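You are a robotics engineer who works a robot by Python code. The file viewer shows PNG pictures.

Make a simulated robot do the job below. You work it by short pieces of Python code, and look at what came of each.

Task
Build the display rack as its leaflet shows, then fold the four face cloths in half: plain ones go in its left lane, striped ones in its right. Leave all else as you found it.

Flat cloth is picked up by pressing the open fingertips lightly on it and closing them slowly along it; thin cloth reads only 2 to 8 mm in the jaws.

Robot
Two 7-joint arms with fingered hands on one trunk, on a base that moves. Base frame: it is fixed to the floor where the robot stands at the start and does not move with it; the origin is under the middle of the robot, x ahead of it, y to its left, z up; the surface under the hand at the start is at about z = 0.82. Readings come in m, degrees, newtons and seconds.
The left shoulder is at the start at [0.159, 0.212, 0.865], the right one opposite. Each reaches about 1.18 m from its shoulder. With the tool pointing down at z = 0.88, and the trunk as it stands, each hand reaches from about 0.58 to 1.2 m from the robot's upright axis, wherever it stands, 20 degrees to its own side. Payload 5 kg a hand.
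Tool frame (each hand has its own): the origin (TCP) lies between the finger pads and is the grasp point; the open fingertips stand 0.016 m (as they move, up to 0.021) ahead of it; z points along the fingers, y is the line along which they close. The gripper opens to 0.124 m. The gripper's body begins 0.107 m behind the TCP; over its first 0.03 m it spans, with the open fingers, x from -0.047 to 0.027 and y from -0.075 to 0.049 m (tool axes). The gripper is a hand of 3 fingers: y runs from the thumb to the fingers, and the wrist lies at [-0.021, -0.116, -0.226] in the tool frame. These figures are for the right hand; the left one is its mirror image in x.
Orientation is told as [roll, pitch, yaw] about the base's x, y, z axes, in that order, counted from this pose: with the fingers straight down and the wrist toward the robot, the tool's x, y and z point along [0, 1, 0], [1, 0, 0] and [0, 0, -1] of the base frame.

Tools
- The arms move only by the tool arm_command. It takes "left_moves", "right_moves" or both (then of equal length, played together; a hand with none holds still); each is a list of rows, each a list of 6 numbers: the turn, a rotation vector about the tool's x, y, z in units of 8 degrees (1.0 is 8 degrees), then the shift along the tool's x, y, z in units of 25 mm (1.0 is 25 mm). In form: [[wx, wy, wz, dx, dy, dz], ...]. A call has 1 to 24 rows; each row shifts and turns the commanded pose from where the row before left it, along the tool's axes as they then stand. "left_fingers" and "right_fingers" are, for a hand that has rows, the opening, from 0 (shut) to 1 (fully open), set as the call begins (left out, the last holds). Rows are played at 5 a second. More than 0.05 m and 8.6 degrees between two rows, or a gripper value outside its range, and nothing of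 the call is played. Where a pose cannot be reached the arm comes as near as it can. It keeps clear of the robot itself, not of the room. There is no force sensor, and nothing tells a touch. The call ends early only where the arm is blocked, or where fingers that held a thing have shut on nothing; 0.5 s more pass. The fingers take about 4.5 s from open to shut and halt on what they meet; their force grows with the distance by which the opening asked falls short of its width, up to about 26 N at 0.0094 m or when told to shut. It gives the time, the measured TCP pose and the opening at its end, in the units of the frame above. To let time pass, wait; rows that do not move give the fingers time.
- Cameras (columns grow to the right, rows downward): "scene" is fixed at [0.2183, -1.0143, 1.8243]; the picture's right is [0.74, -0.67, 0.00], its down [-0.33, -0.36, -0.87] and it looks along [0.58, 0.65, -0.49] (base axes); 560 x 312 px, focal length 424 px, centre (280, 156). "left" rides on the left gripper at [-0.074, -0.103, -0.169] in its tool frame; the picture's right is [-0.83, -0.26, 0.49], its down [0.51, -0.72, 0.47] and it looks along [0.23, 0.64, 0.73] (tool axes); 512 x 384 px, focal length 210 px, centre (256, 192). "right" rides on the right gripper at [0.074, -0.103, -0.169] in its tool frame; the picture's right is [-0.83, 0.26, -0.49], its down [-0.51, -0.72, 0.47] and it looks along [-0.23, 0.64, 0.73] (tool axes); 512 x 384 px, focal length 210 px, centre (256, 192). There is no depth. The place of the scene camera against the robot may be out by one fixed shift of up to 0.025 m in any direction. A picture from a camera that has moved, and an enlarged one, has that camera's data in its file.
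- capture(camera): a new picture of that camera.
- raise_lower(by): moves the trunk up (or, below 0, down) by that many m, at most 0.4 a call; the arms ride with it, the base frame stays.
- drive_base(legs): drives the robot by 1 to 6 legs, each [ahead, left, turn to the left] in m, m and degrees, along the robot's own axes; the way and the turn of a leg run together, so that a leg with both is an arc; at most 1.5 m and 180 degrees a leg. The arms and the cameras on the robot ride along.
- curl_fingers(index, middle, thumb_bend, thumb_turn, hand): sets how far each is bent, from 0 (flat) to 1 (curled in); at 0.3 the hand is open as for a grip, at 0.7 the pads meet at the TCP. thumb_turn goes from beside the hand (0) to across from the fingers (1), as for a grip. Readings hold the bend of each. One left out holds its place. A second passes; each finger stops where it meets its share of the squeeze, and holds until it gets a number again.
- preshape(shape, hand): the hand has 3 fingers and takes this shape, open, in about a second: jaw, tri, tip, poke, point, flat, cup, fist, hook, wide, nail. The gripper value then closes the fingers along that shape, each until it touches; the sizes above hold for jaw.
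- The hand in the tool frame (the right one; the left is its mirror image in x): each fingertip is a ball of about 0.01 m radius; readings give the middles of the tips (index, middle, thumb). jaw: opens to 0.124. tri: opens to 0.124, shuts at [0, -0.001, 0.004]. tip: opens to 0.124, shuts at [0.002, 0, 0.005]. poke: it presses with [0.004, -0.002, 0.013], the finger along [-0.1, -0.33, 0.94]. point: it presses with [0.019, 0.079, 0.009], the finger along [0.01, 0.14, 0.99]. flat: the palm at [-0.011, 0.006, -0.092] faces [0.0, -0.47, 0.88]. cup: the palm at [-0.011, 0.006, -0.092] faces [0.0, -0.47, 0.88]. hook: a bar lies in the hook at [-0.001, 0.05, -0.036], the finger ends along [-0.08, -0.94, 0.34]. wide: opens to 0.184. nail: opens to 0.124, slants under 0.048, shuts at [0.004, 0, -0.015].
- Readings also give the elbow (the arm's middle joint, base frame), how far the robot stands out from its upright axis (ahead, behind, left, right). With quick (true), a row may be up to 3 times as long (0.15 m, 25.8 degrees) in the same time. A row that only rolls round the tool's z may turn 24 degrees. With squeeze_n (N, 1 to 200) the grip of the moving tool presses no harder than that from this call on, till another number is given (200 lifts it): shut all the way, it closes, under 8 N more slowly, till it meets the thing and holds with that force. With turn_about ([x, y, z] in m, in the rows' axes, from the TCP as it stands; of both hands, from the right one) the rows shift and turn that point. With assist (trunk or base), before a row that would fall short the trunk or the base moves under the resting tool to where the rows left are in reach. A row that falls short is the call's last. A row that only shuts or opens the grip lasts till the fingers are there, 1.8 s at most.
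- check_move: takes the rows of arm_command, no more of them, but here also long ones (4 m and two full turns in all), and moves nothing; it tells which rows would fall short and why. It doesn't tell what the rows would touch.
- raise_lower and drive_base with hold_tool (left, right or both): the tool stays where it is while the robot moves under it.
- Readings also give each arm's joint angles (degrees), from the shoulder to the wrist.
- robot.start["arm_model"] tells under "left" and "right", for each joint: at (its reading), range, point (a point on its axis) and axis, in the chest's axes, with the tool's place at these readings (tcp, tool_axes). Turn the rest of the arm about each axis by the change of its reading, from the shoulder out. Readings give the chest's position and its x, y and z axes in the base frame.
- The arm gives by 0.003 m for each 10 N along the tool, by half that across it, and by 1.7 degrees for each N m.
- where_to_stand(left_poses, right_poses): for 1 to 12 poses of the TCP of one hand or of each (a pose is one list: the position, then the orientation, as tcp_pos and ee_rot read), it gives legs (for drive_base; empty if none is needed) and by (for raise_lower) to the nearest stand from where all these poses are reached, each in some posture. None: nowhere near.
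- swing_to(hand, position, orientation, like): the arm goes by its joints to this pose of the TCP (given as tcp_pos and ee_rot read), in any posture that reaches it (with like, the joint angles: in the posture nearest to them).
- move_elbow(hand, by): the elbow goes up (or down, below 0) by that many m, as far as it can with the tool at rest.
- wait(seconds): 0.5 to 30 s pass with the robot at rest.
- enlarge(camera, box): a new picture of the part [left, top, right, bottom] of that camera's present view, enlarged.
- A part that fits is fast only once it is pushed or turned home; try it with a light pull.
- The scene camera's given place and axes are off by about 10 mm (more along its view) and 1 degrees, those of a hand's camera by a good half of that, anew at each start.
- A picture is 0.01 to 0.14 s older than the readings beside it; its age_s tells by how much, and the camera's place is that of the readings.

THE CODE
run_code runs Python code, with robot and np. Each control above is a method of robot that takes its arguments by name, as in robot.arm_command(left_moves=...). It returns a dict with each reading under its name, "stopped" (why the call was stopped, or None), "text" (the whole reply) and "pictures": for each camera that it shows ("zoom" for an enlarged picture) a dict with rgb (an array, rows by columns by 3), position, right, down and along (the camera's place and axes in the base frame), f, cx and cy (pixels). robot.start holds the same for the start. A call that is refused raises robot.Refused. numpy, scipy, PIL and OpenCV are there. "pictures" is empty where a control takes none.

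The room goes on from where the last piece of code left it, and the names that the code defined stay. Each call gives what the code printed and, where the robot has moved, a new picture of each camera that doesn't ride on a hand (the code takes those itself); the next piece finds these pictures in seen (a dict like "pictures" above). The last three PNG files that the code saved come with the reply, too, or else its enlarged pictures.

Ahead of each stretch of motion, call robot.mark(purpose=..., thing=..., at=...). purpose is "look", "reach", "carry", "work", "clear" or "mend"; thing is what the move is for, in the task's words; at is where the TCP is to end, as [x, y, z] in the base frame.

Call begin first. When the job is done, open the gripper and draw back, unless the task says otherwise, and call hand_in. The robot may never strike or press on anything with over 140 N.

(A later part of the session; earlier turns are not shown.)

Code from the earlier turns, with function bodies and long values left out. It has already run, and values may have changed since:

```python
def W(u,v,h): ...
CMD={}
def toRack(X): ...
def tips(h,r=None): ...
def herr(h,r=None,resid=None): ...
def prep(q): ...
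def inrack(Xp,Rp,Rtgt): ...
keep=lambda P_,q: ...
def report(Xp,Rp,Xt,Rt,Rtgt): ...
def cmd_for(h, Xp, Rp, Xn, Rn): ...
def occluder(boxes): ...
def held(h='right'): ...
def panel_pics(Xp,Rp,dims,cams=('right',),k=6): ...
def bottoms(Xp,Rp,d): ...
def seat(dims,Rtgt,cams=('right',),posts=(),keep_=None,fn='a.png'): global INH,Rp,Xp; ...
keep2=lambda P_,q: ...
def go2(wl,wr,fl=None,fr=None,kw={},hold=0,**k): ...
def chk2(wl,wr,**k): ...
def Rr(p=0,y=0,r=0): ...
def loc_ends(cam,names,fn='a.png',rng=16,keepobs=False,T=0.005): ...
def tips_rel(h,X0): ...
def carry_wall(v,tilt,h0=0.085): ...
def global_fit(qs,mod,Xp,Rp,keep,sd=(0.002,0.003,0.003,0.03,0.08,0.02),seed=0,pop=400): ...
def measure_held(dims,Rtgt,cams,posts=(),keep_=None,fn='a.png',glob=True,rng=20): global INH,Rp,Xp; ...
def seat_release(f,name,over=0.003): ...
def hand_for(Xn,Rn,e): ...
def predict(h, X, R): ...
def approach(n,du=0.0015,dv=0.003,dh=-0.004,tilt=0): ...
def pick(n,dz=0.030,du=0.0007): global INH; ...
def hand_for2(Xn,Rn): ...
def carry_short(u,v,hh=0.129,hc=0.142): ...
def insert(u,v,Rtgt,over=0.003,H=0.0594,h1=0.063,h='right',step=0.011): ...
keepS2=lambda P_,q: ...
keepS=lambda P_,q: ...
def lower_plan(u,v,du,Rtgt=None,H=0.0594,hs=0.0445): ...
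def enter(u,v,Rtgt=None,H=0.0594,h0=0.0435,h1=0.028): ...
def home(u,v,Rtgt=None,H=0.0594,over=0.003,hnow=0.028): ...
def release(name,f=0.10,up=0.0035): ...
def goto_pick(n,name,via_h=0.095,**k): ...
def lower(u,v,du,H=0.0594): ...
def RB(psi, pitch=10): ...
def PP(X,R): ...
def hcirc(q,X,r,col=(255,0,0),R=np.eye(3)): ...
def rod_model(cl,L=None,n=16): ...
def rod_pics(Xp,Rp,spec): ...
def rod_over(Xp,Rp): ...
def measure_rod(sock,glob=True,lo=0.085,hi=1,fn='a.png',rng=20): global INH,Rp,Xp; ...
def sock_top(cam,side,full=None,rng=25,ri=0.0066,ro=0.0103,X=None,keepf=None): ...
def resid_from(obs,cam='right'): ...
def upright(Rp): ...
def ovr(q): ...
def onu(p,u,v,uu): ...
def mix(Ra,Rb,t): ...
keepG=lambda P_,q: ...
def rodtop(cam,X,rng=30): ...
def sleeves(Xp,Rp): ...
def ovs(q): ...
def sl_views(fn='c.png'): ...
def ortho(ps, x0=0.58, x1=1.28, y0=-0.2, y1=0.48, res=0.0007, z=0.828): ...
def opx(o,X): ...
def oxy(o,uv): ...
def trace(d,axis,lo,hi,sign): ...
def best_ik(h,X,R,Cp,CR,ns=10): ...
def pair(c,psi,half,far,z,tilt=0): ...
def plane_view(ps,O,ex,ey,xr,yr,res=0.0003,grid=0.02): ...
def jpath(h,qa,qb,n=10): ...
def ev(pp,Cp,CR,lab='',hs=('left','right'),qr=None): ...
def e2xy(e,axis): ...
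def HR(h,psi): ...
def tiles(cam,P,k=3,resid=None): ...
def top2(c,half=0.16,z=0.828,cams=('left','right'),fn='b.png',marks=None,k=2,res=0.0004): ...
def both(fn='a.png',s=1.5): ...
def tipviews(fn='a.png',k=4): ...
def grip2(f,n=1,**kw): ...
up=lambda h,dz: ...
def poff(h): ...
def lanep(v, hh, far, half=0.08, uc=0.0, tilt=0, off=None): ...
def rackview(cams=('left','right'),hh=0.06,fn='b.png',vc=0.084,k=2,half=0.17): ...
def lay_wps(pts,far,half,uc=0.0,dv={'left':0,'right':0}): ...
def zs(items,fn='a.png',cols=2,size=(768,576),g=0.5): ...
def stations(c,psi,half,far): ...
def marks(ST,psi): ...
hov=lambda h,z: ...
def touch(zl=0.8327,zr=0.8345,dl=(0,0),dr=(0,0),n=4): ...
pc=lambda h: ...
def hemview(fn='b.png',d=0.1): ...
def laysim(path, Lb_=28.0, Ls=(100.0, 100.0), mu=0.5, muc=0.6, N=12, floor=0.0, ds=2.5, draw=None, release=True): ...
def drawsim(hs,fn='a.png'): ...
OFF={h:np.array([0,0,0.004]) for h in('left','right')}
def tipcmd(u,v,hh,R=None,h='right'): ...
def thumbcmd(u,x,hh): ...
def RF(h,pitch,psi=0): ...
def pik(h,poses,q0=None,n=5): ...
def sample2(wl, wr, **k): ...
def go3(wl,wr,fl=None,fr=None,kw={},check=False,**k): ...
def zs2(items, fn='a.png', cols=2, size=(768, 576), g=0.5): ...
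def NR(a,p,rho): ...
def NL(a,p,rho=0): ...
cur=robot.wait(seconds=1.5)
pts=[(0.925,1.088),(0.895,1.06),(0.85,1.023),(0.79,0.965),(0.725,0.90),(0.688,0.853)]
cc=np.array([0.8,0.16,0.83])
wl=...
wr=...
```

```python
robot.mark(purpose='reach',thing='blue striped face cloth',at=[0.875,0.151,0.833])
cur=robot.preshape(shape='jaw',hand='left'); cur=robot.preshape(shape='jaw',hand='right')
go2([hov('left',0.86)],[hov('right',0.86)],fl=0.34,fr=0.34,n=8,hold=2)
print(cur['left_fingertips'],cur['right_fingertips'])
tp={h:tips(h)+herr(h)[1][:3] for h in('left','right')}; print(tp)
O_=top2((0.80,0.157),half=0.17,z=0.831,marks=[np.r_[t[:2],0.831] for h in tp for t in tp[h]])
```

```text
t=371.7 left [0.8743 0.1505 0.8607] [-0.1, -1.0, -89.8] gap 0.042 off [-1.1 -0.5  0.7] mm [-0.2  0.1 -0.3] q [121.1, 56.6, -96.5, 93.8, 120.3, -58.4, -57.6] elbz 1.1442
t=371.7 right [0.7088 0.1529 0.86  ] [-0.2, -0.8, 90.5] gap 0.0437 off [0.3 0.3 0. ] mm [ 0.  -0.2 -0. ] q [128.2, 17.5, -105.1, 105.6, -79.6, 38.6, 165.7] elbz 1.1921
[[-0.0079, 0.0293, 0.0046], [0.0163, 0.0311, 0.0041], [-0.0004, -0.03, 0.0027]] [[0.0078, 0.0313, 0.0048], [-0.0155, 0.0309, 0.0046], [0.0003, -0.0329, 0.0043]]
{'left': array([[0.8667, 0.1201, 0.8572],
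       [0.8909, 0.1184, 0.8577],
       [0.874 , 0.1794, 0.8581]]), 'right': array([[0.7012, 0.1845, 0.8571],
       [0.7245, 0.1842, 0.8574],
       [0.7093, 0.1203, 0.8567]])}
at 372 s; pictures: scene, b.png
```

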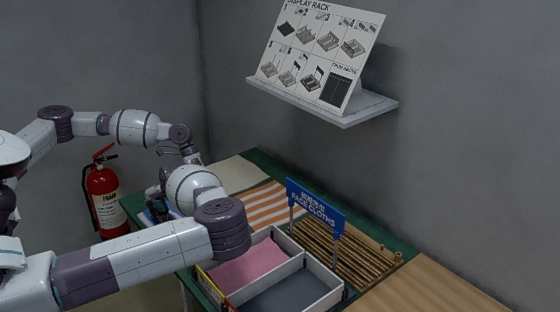

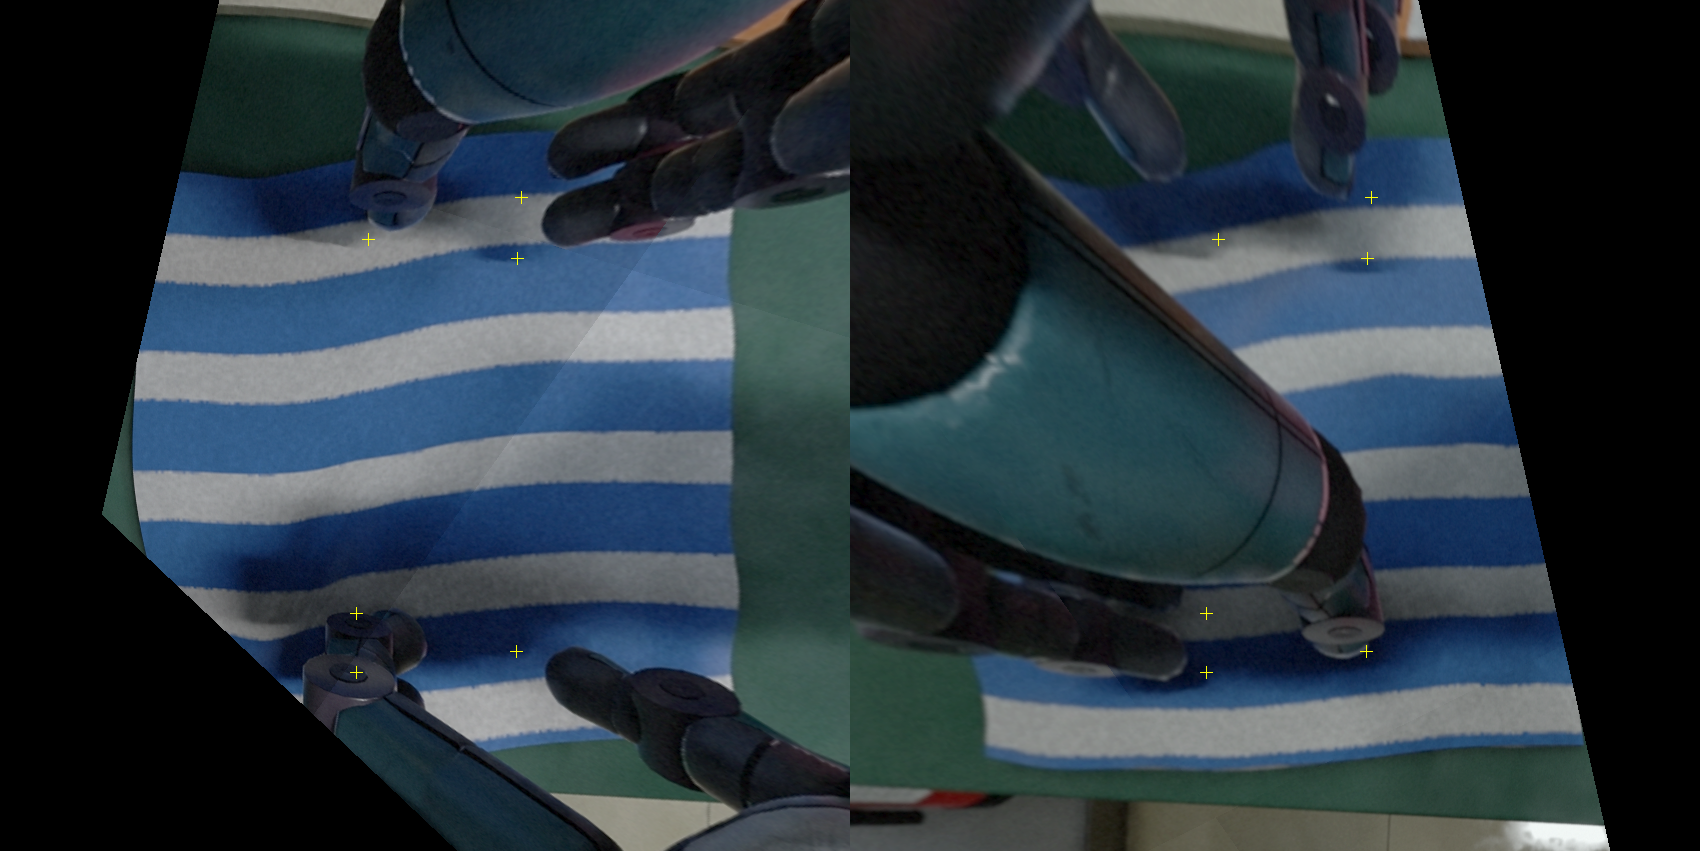

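```python
touch(0.8335,0.8350,dl=(0,0.003),dr=(0,-0.001))
print({h:(tips(h)+herr(h)[1][:3])[:,2].round(4) for h in('left','right')})
```

```text
t=373.0 left [0.8747 0.1535 0.8357] [-0.1, -0.9, -89.8] gap 0.043 off [-0.7 -0.5  2.2] mm [-0.1  0.1 -0.3] q [118.7, 56.5, -96.2, 93.1, 119.6, -57.2, -59.0] elbz 1.1319
t=373.0 right [0.7086 0.1527 0.8368] [-0.3, -0.8, 90.4] gap 0.0435 off [0.1 1.1 1.8] mm [ 0.  -0.3 -0.1] q [126.7, 17.2, -106.2, 105.1, -81.4, 37.4, 165.7] elbz 1.179
press mm {'left': np.float64(1.5), 'right': np.float64(1.8)}
{'left': array([0.8321, 0.8326, 0.8331]), 'right': array([0.8339, 0.8342, 0.8342])}
at 373 s; pictures: scene
```

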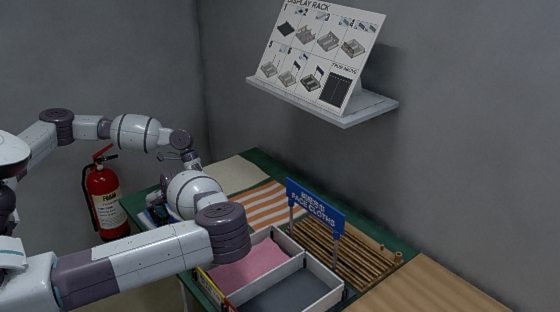

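```python
robot.mark(purpose='work',thing='blue striped face cloth',at=[0.875,0.153,0.833])
go2([up('left',-0.0007)],[up('right',-0.0005)],fl=0.0,fr=0.0,n=1,hold=2)
print(cur['left_fingertips'],cur['right_fingertips'])
O_=top2((0.80,0.157),half=0.17,z=0.831)
zs([('left',pc('left'),3),('right',pc('right'),3),('left',pc('right'),4),('right',pc('left'),4)],'a.png',g=0.45)
```

```text
t=376.2 left [0.8746 0.154  0.8349] [-0.1, -0.9, -89.8] gap 0.0 off [-0.8  0.   2.1] mm [-0.1  0.1 -0.3] q [118.7, 56.5, -96.2, 93.1, 119.6, -57.3, -59.0] elbz 1.132
t=376.2 right [0.7086 0.1521 0.8361] [-0.3, -0.8, 90.5] gap 0.0 off [0.1 0.5 1.6] mm [ 0.  -0.3 -0. ] q [126.6, 17.3, -106.2, 105.1, -81.4, 37.4, 165.6] elbz 1.1779
[[-0.0068, 0.0018, 0.0035], [0.0161, -0.0022, 0.0029], [-0.0003, -0.0192, 0.003]] [[0.0084, 0.0006, 0.0037], [-0.016, -0.0011, 0.0028], [0.0007, -0.019, 0.0032]]
at 376 s; pictures: scene, b.png, a.png
```

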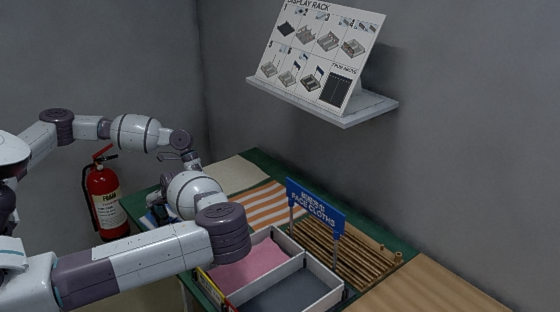

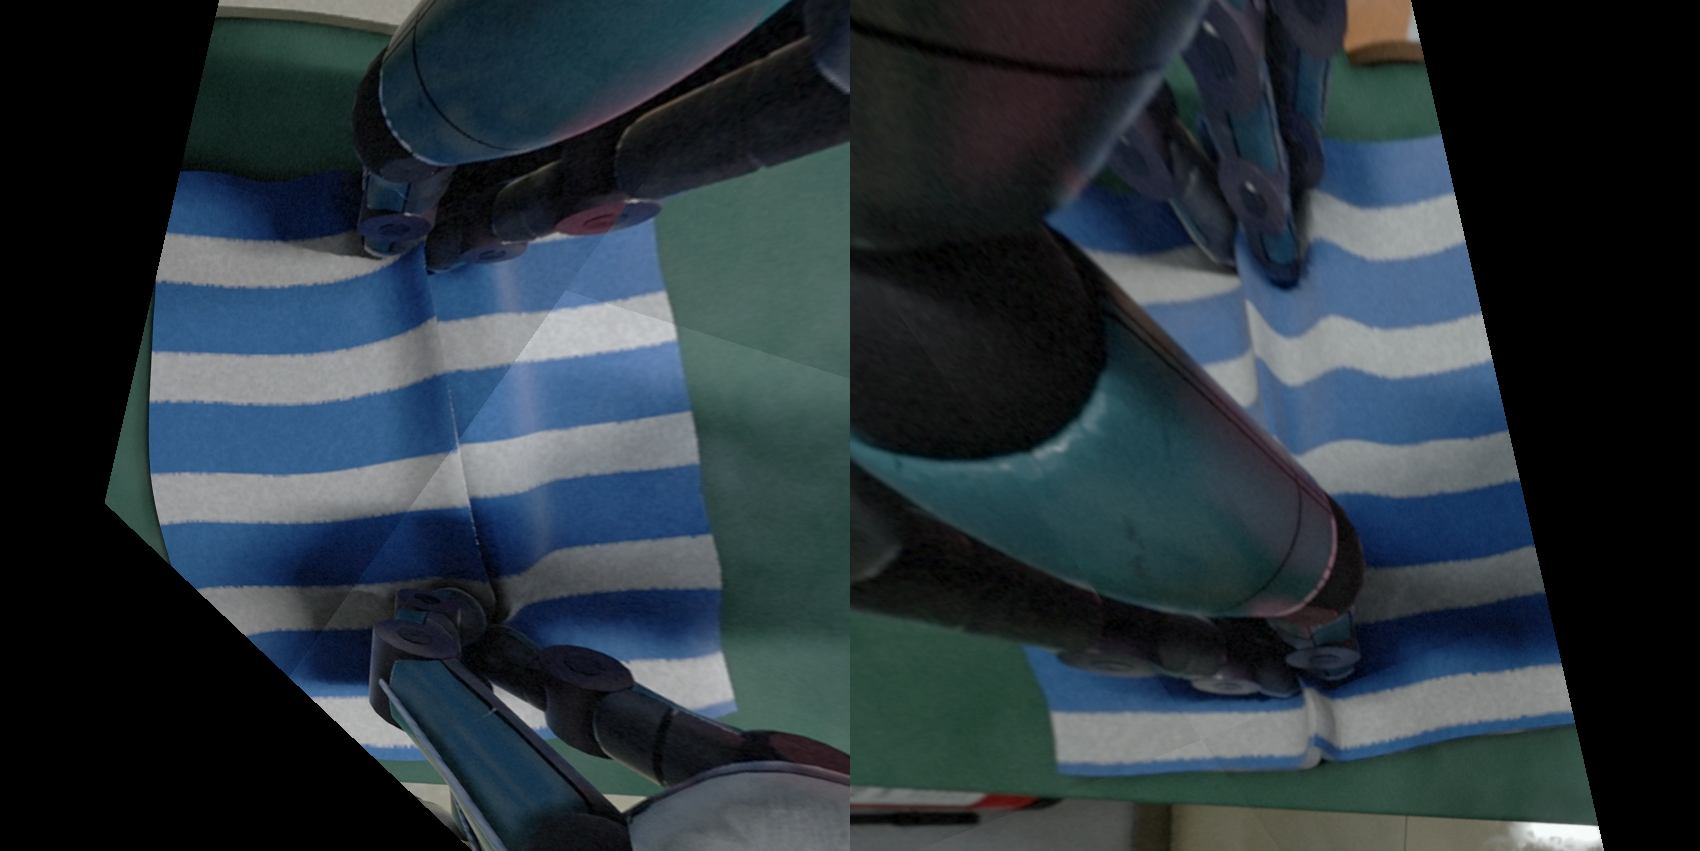

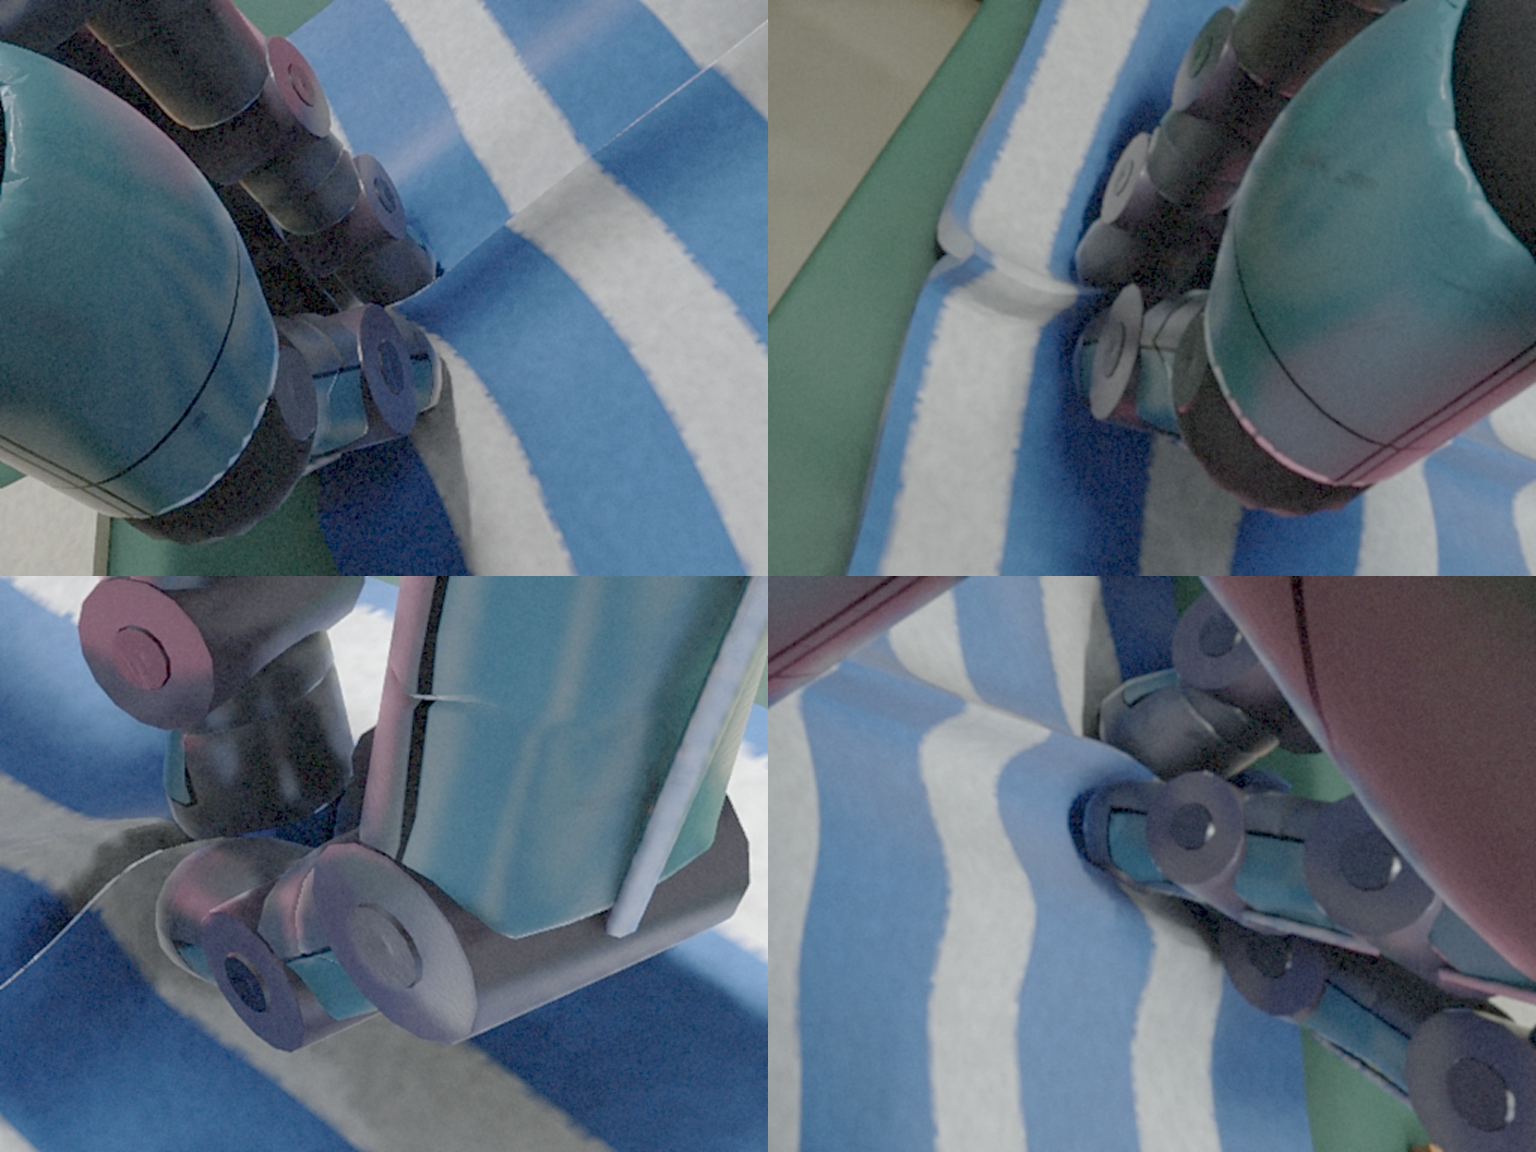

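```python
robot.mark(purpose='carry',thing='blue striped face cloth',at=[0.878,0.11,1.03])
a_=lanep(0,0,'left',0.083,off=OFF); dvec=(a_['left'][0]-a_['right'][0])/2; cm=np.array([0.793,0.11,1.025])
wl=[up('left',0.06),(cm+dvec,a_['left'][1])]; wr=[up('right',0.06),(cm-dvec,a_['right'][1])]
go3(wl,wr,check=True,step=0.025)
```

```text
11 every row is in reach
left fingertips at the last pose, as now bent (base frame): [[0.867, 0.105, 1.022], [0.891, 0.107, 1.023], [0.875, 0.125, 1.023]]
right fingertips at the last pose, as now bent (base frame): [[0.702, 0.115, 1.021], [0.724, 0.112, 1.022], [0.708, 0.096, 1.021]]
at 376 s; pictures: scene
```

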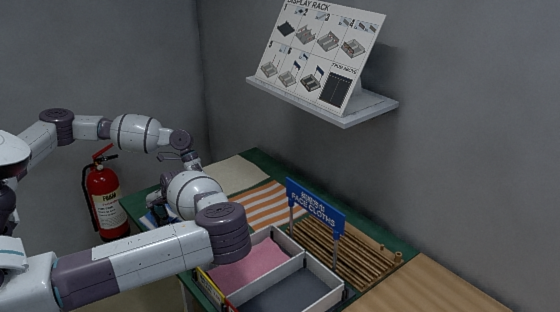

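```python
wl=[up('left',0.11),(cm+dvec,a_['left'][1])]; wr=[up('right',0.11),(cm-dvec,a_['right'][1])]
go3(wl,wr,step=0.025)
print(cur['left_fingertips'],cur['right_fingertips'],poff('left'),poff('right'))
OFF={h:poff(h) for h in('left','right')}
cur=robot.wait(seconds=1.0)
c_=(pc('left')+pc('right'))/2-np.array([0,0,0.06])
Q=zs2([('left',c_,1.6),('right',c_,1.6),('scene',c_,4),('left',c_+np.array([0.1,0,-0.04]),2.5)],'a.png',g=0.45)
hemview()
```

```text
t=378.9 left [0.8747 0.1064 1.0269] [0.0, -1.2, -93.0] gap 0.0 off [-1.3115  0.1476  1.4345] mm [-0.4  0.   0.1] q [132.8, 52.4, -92.3, 92.7, 125.0, -69.5, -50.6] elbz 1.2049
t=378.9 right [0.7094 0.1142 1.0246] [-0.3, -1.0, 87.2] gap 0.0 off [-0.5885  0.4524  0.0655] mm [ 0.2 -0.3  0.3] q [138.7, 23.9, -96.0, 108.8, -68.7, 48.6, 167.4] elbz 1.271
[[-0.0082, 0.0011, 0.004], [0.0161, -0.0022, 0.0029], [-0.0003, -0.0192, 0.003]] [[0.0084, 0.0006, 0.0037], [-0.016, -0.0011, 0.0028], [0.0007, -0.019, 0.0032]] [ 0.     -0.0099  0.004 ] [ 0.     -0.0096  0.004 ]
at 381 s; pictures: scene, a.png, b.png
```

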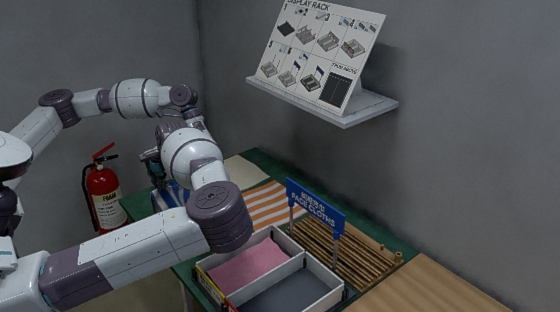

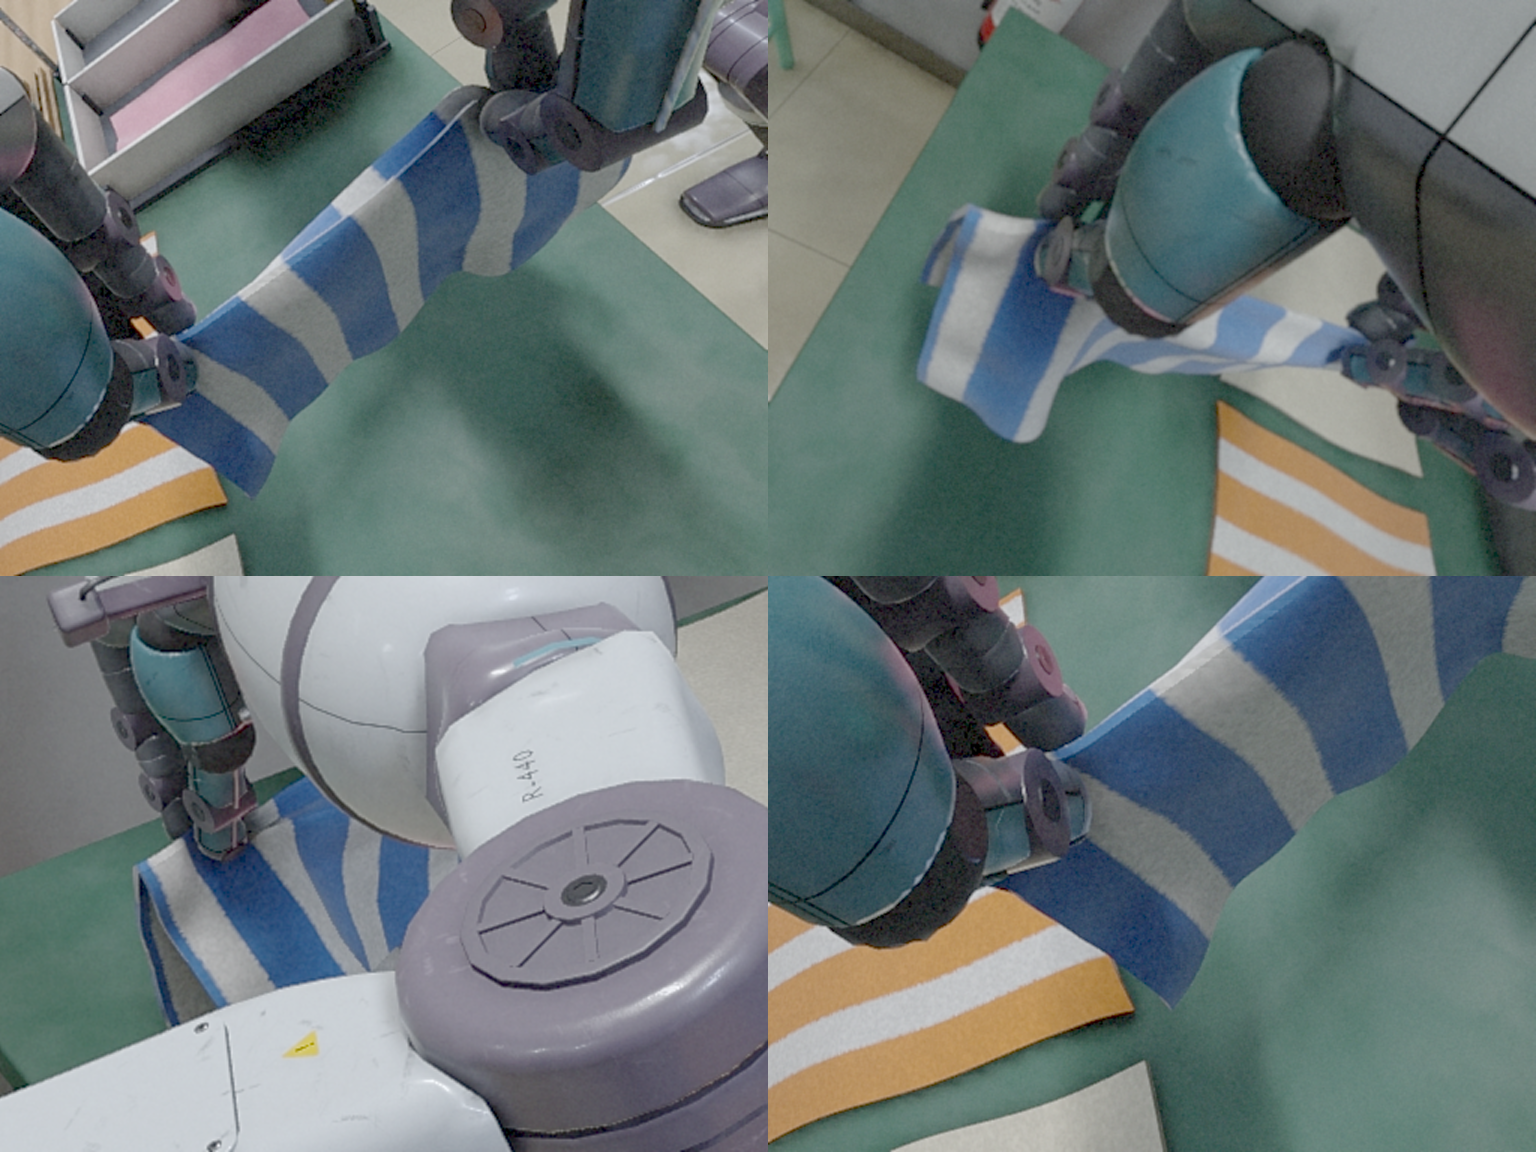

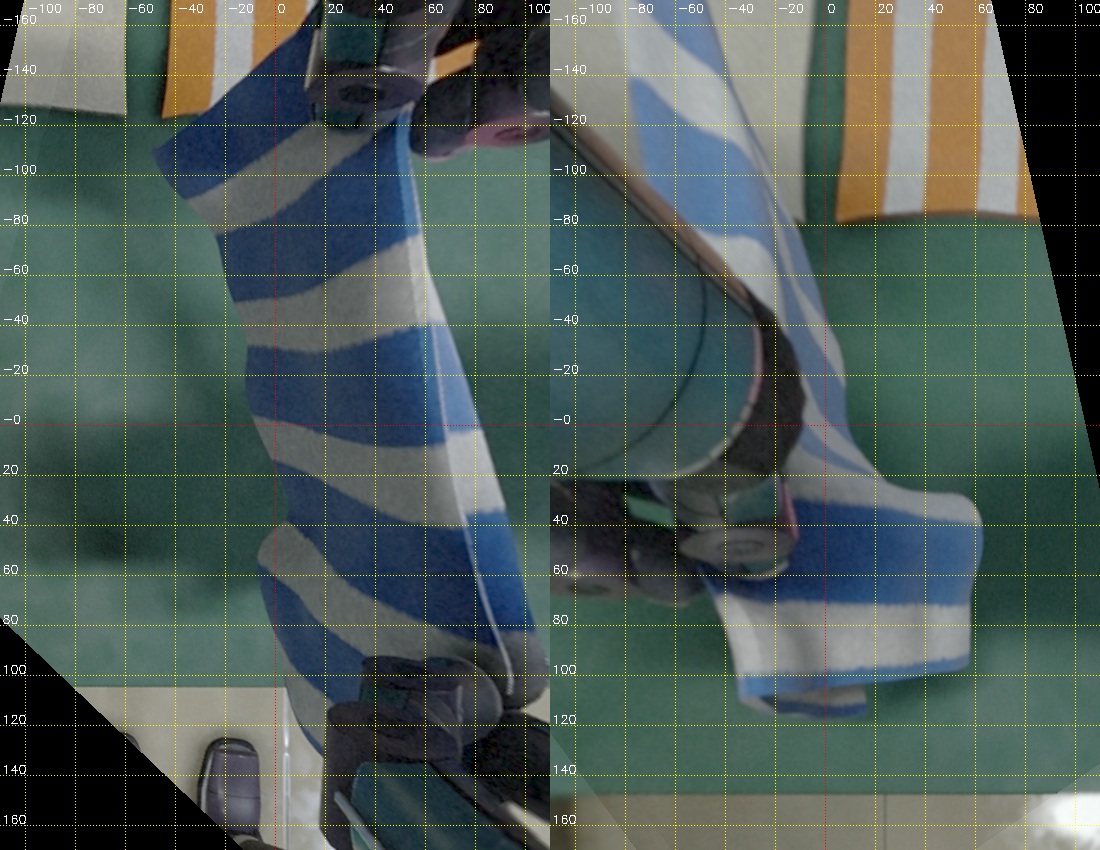

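```python
def lay2(pts,far,half,uc=0.0,wallA=-0.0025,sgn=-1):
    # pts: (x from wall A in mm, h in mm, tilt left, tilt right)
    L_={'left':[],'right':[]}
    for x,hh,tl,tr in pts:
        for h,t in (('left',tl),('right',tr)):
            L_[h].append(lanep(wallA+sgn*x/1000,hh/1000,far,half,uc=uc,tilt=t,off=OFF)[h])
    return L_['left'],L_['right']
print(np.linalg.norm(pc('left')-pc('right')), toRack(pc('left')),toRack(pc('right')))
wl,wr=lay2([(-200,200,0,8),(82,198,0,22),(78,150,0,25),(45,126,0,25),(16,116,0,25)],'left',0.0835)
go3(wl,wr,check=True,step=0.035,blend=0.025)
wl2,wr2=lay2([(16,108,0,25),(32,101,0,25),(54,88,0,22),(78,69,0,16),(97,53,0,10),(105,44,0,8)],'left',0.0835)
Cp=np.array(cur['chest position']); CR=np.array(cur['chest axes']).T
pik('left',wl+wl2[-1:]); pik('right',wr+wr2[-1:]);
```

```text
0.16655611923760555 [0.0501 0.4472 0.1862] [-0.1153  0.4279  0.1849]
21 every row is in reach
left fingertips at the last pose, as now bent (base frame): [[0.873, -0.363, 0.954], [0.897, -0.36, 0.954], [0.881, -0.342, 0.954]]
right fingertips at the last pose, as now bent (base frame): [[0.709, -0.333, 0.956], [0.732, -0.337, 0.956], [0.715, -0.351, 0.948]]
left [ 0.895 -0.145  1.04 ] e0 m42@6 [121, 26, -73, 82, 106, -73, -32] [0.68 0.33 1.15]
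left [ 0.879 -0.426  1.038] e0 m17@2 [123, -6, -73, 52, 98, -71, -31] [0.68 0.06 1.16]
left [ 0.88  -0.422  0.99 ] e0 m18@2 [120, -5, -74, 55, 96, -68, -31] [0.69 0.07 1.13]
left [ 0.881 -0.389  0.966] e0 m22@2 [117, -1, -73, 60, 95, -68, -30] [0.69 0.11 1.11]
left [ 0.883 -0.361  0.956] e0 m26@2 [115, 3, -73, 65, 94, -68, -30] [0.7  0.14 1.1 ]
left [ 0.878 -0.449  0.884] e0 m14@2 [113, -9, -76, 50, 93, -63, -35] [0.67 0.04 1.08]
right [ 0.729 -0.118  1.041] e0 m32@4 [135, 52, -93, 112, -53, 55, 140] [ 0.46 -0.61  1.22]
right [ 0.714 -0.401  1.041] e0 m38@6 [119, 74, -79, 97, -34, 77, 107] [ 0.3  -0.69  1.15]
right [ 0.714 -0.398  0.993] e0 m41@6 [111, 75, -77, 97, -32, 74, 102] [ 0.29 -0.69  1.13]
right [ 0.716 -0.365  0.969] e0 m44@4 [108, 73, -76, 100, -34, 70, 102] [ 0.3  -0.69  1.12]
right [ 0.717 -0.336  0.959] e0 m42@4 [107, 72, -75, 102, -35, 67, 104] [ 0.31 -0.69  1.11]
right [ 0.713 -0.423  0.885] e0 m43@6 [107, 73, -78, 99, -51, 72, 105] [ 0.3  -0.69  1.11]
at 381 s; pictures: scene
```

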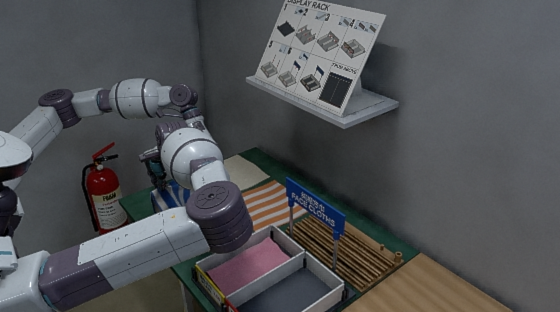

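```python
robot.mark(purpose='carry',thing='blue striped face cloth',at=wl2[-1][0].round(3).tolist())
go3(wl[:2]+[(wl[1][0]+[0,0,-0.012],wl[1][1])],wr[:2]+[(wr[1][0]+[0,0,-0.012],wr[2][1])],step=0.035,blend=0.02)
c_=(pc('left')+pc('right'))/2-np.array([0,0,0.06])
Q=zs2([('left',c_,1.6),('right',c_,1.6),('scene',c_,4),('left',c_+np.array([0.1,0,-0.04]),2.5)],'a.png',g=0.45)
hemview()
```

```text
t=385.2 left [ 0.8785 -0.4264  1.0269] [0.2, -0.7, -93.0] gap 0.0 off [-0.9434  0.0441  0.6314] mm [ 0.1 -0.2  0.1] q [132.9, -5.0, -94.0, 53.1, 120.8, -59.6, -34.3] elbz 1.2289
t=385.2 right [ 0.7147 -0.4014  1.0276] [-0.1, -26.0, 87.0] gap 0.0 off [ 1.0305  0.0969 -1.1467] mm [ 0.2 -0.1  0. ] q [119.3, 74.8, -81.9, 96.7, -29.9, 75.3, 103.0] elbz 1.1449
at 387 s; pictures: scene, a.png, b.png
```

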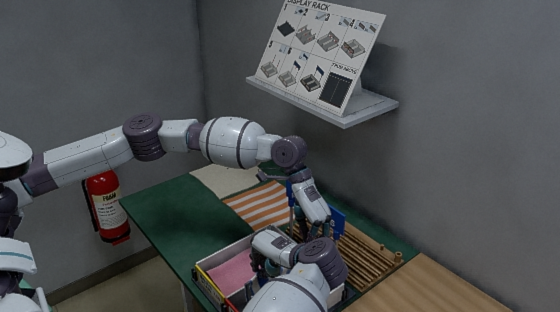

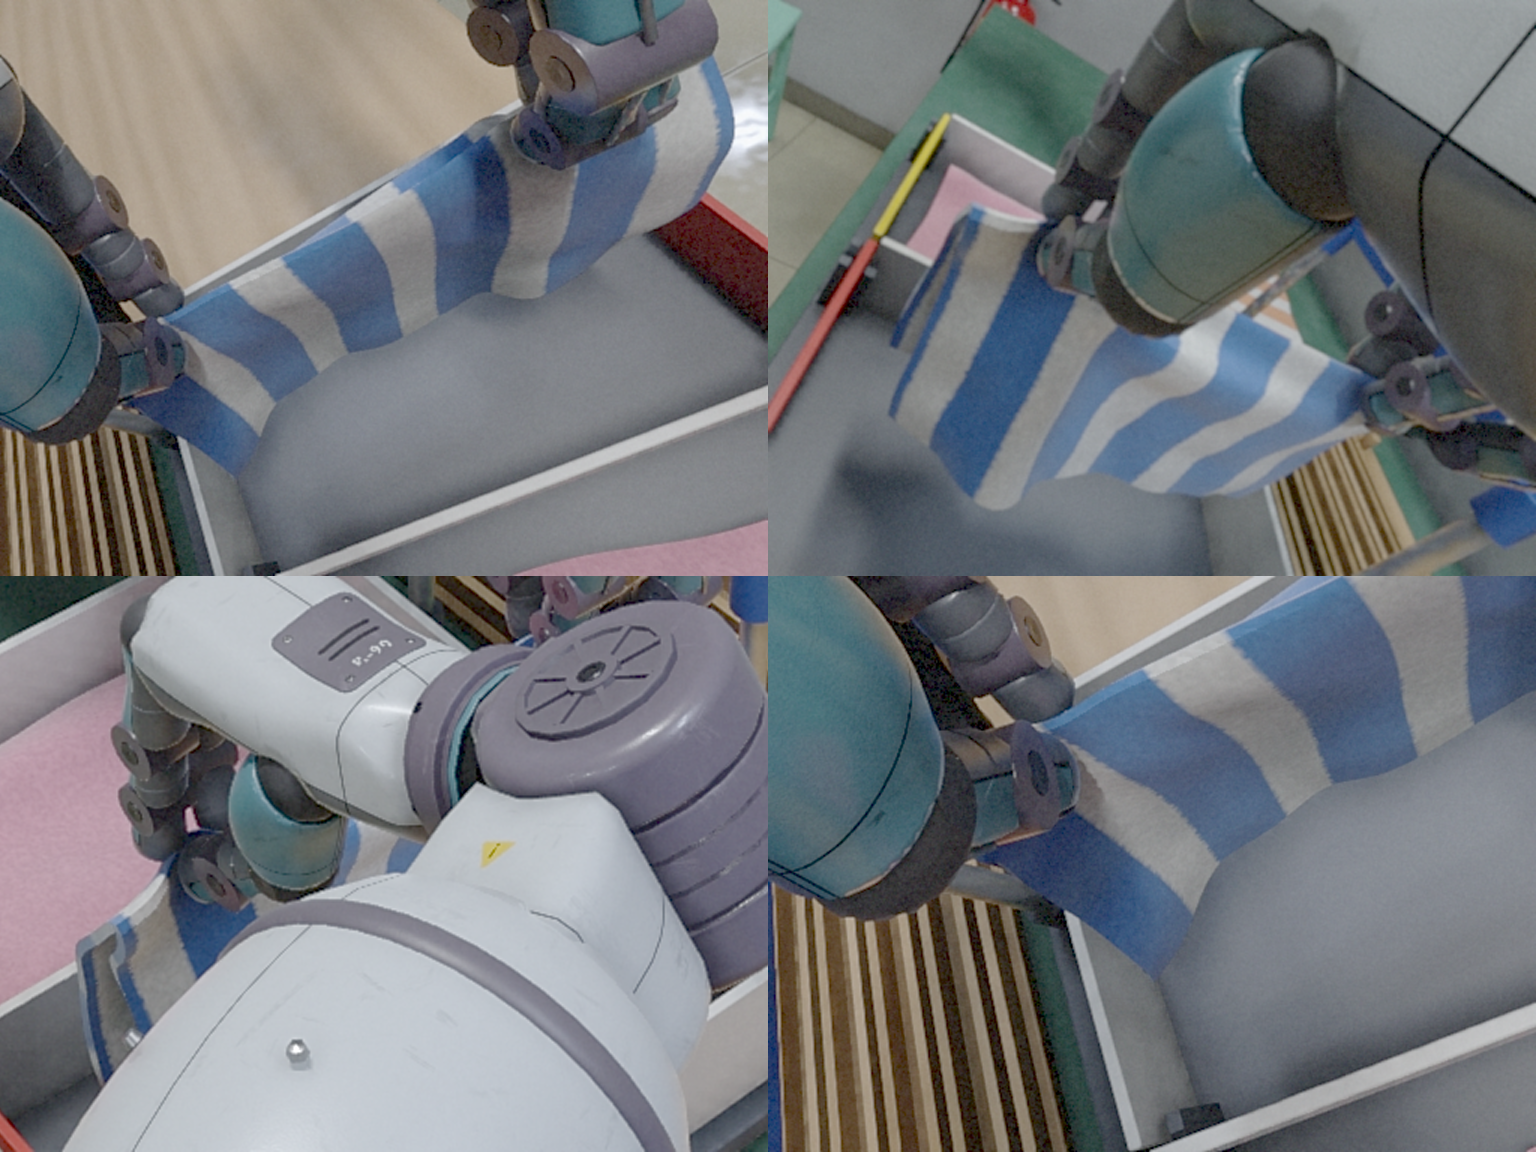

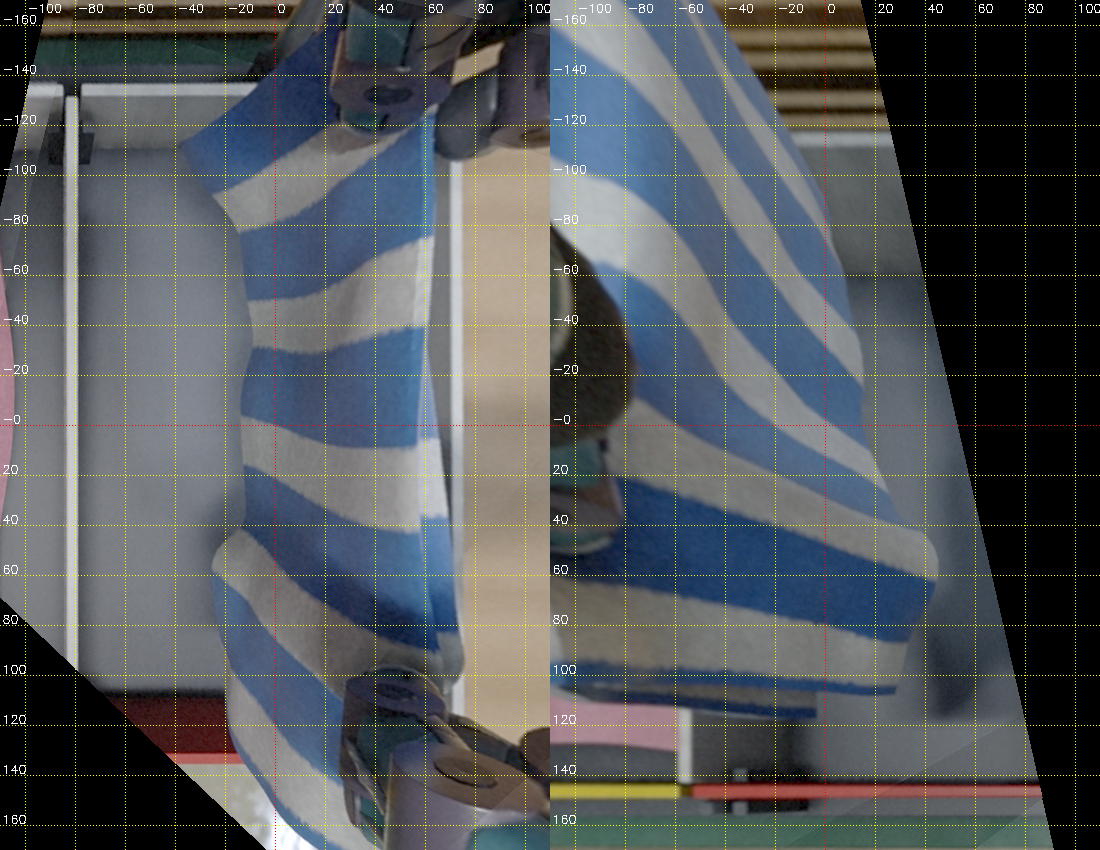

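```python
pts=[(10,186,0,25),(-55,180,0,25),(-55,148,0,25),(-18,130,0,25),(18,113,0,25),(58,96,0,22),(96,78,0,17),(119,63,0,12)]
wl,wr=lay2(pts,'left',0.0835)
go3(wl,wr,check=True,step=0.022,blend=0.012)
```

```text
19 every row is in reach
left fingertips at the last pose, as now bent (base frame): [[0.868, -0.465, 0.9], [0.892, -0.462, 0.901], [0.876, -0.444, 0.901]]
right fingertips at the last pose, as now bent (base frame): [[0.704, -0.435, 0.9], [0.727, -0.439, 0.9], [0.71, -0.453, 0.897]]
at 387 s; pictures: scene
```

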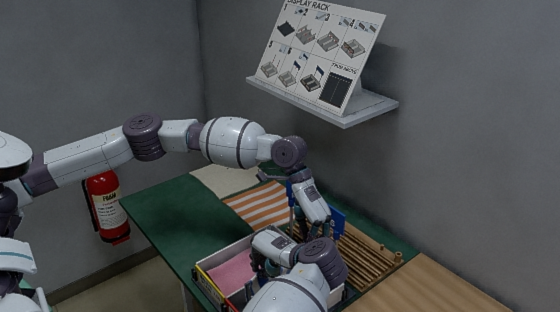

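```python
go3(wl,wr,step=0.022,blend=0.012)
c_=W(0,-0.07,0.02)
Q=zs2([('left',c_,1.4),('right',c_,1.4),('scene',c_,4),('left',c_+np.array([0.1,0.03,0]),2.5)],'a.png',g=0.45)
rackview(hh=0.01,vc=-0.084)
```

```text
t=391.7 left [ 0.8757 -0.4635  0.9041] [0.3, -0.9, -93.1] gap 0.0 off [-2.5046 -0.1111  0.7284] mm [-0.1 -0.3 -0. ] q [122.5, -9.6, -93.2, 48.0, 113.2, -55.2, -36.8] elbz 1.1471
t=391.7 right [ 0.7117 -0.4376  0.9037] [-0.2, -13.0, 87.2] gap 0.0 off [-0.0308 -0.0593 -0.6862] mm [ 0.2 -0.2  0.2] q [115.0, 74.6, -86.9, 96.9, -43.4, 72.5, 99.2] elbz 1.1321
at 392 s; pictures: scene, a.png, b.png
```

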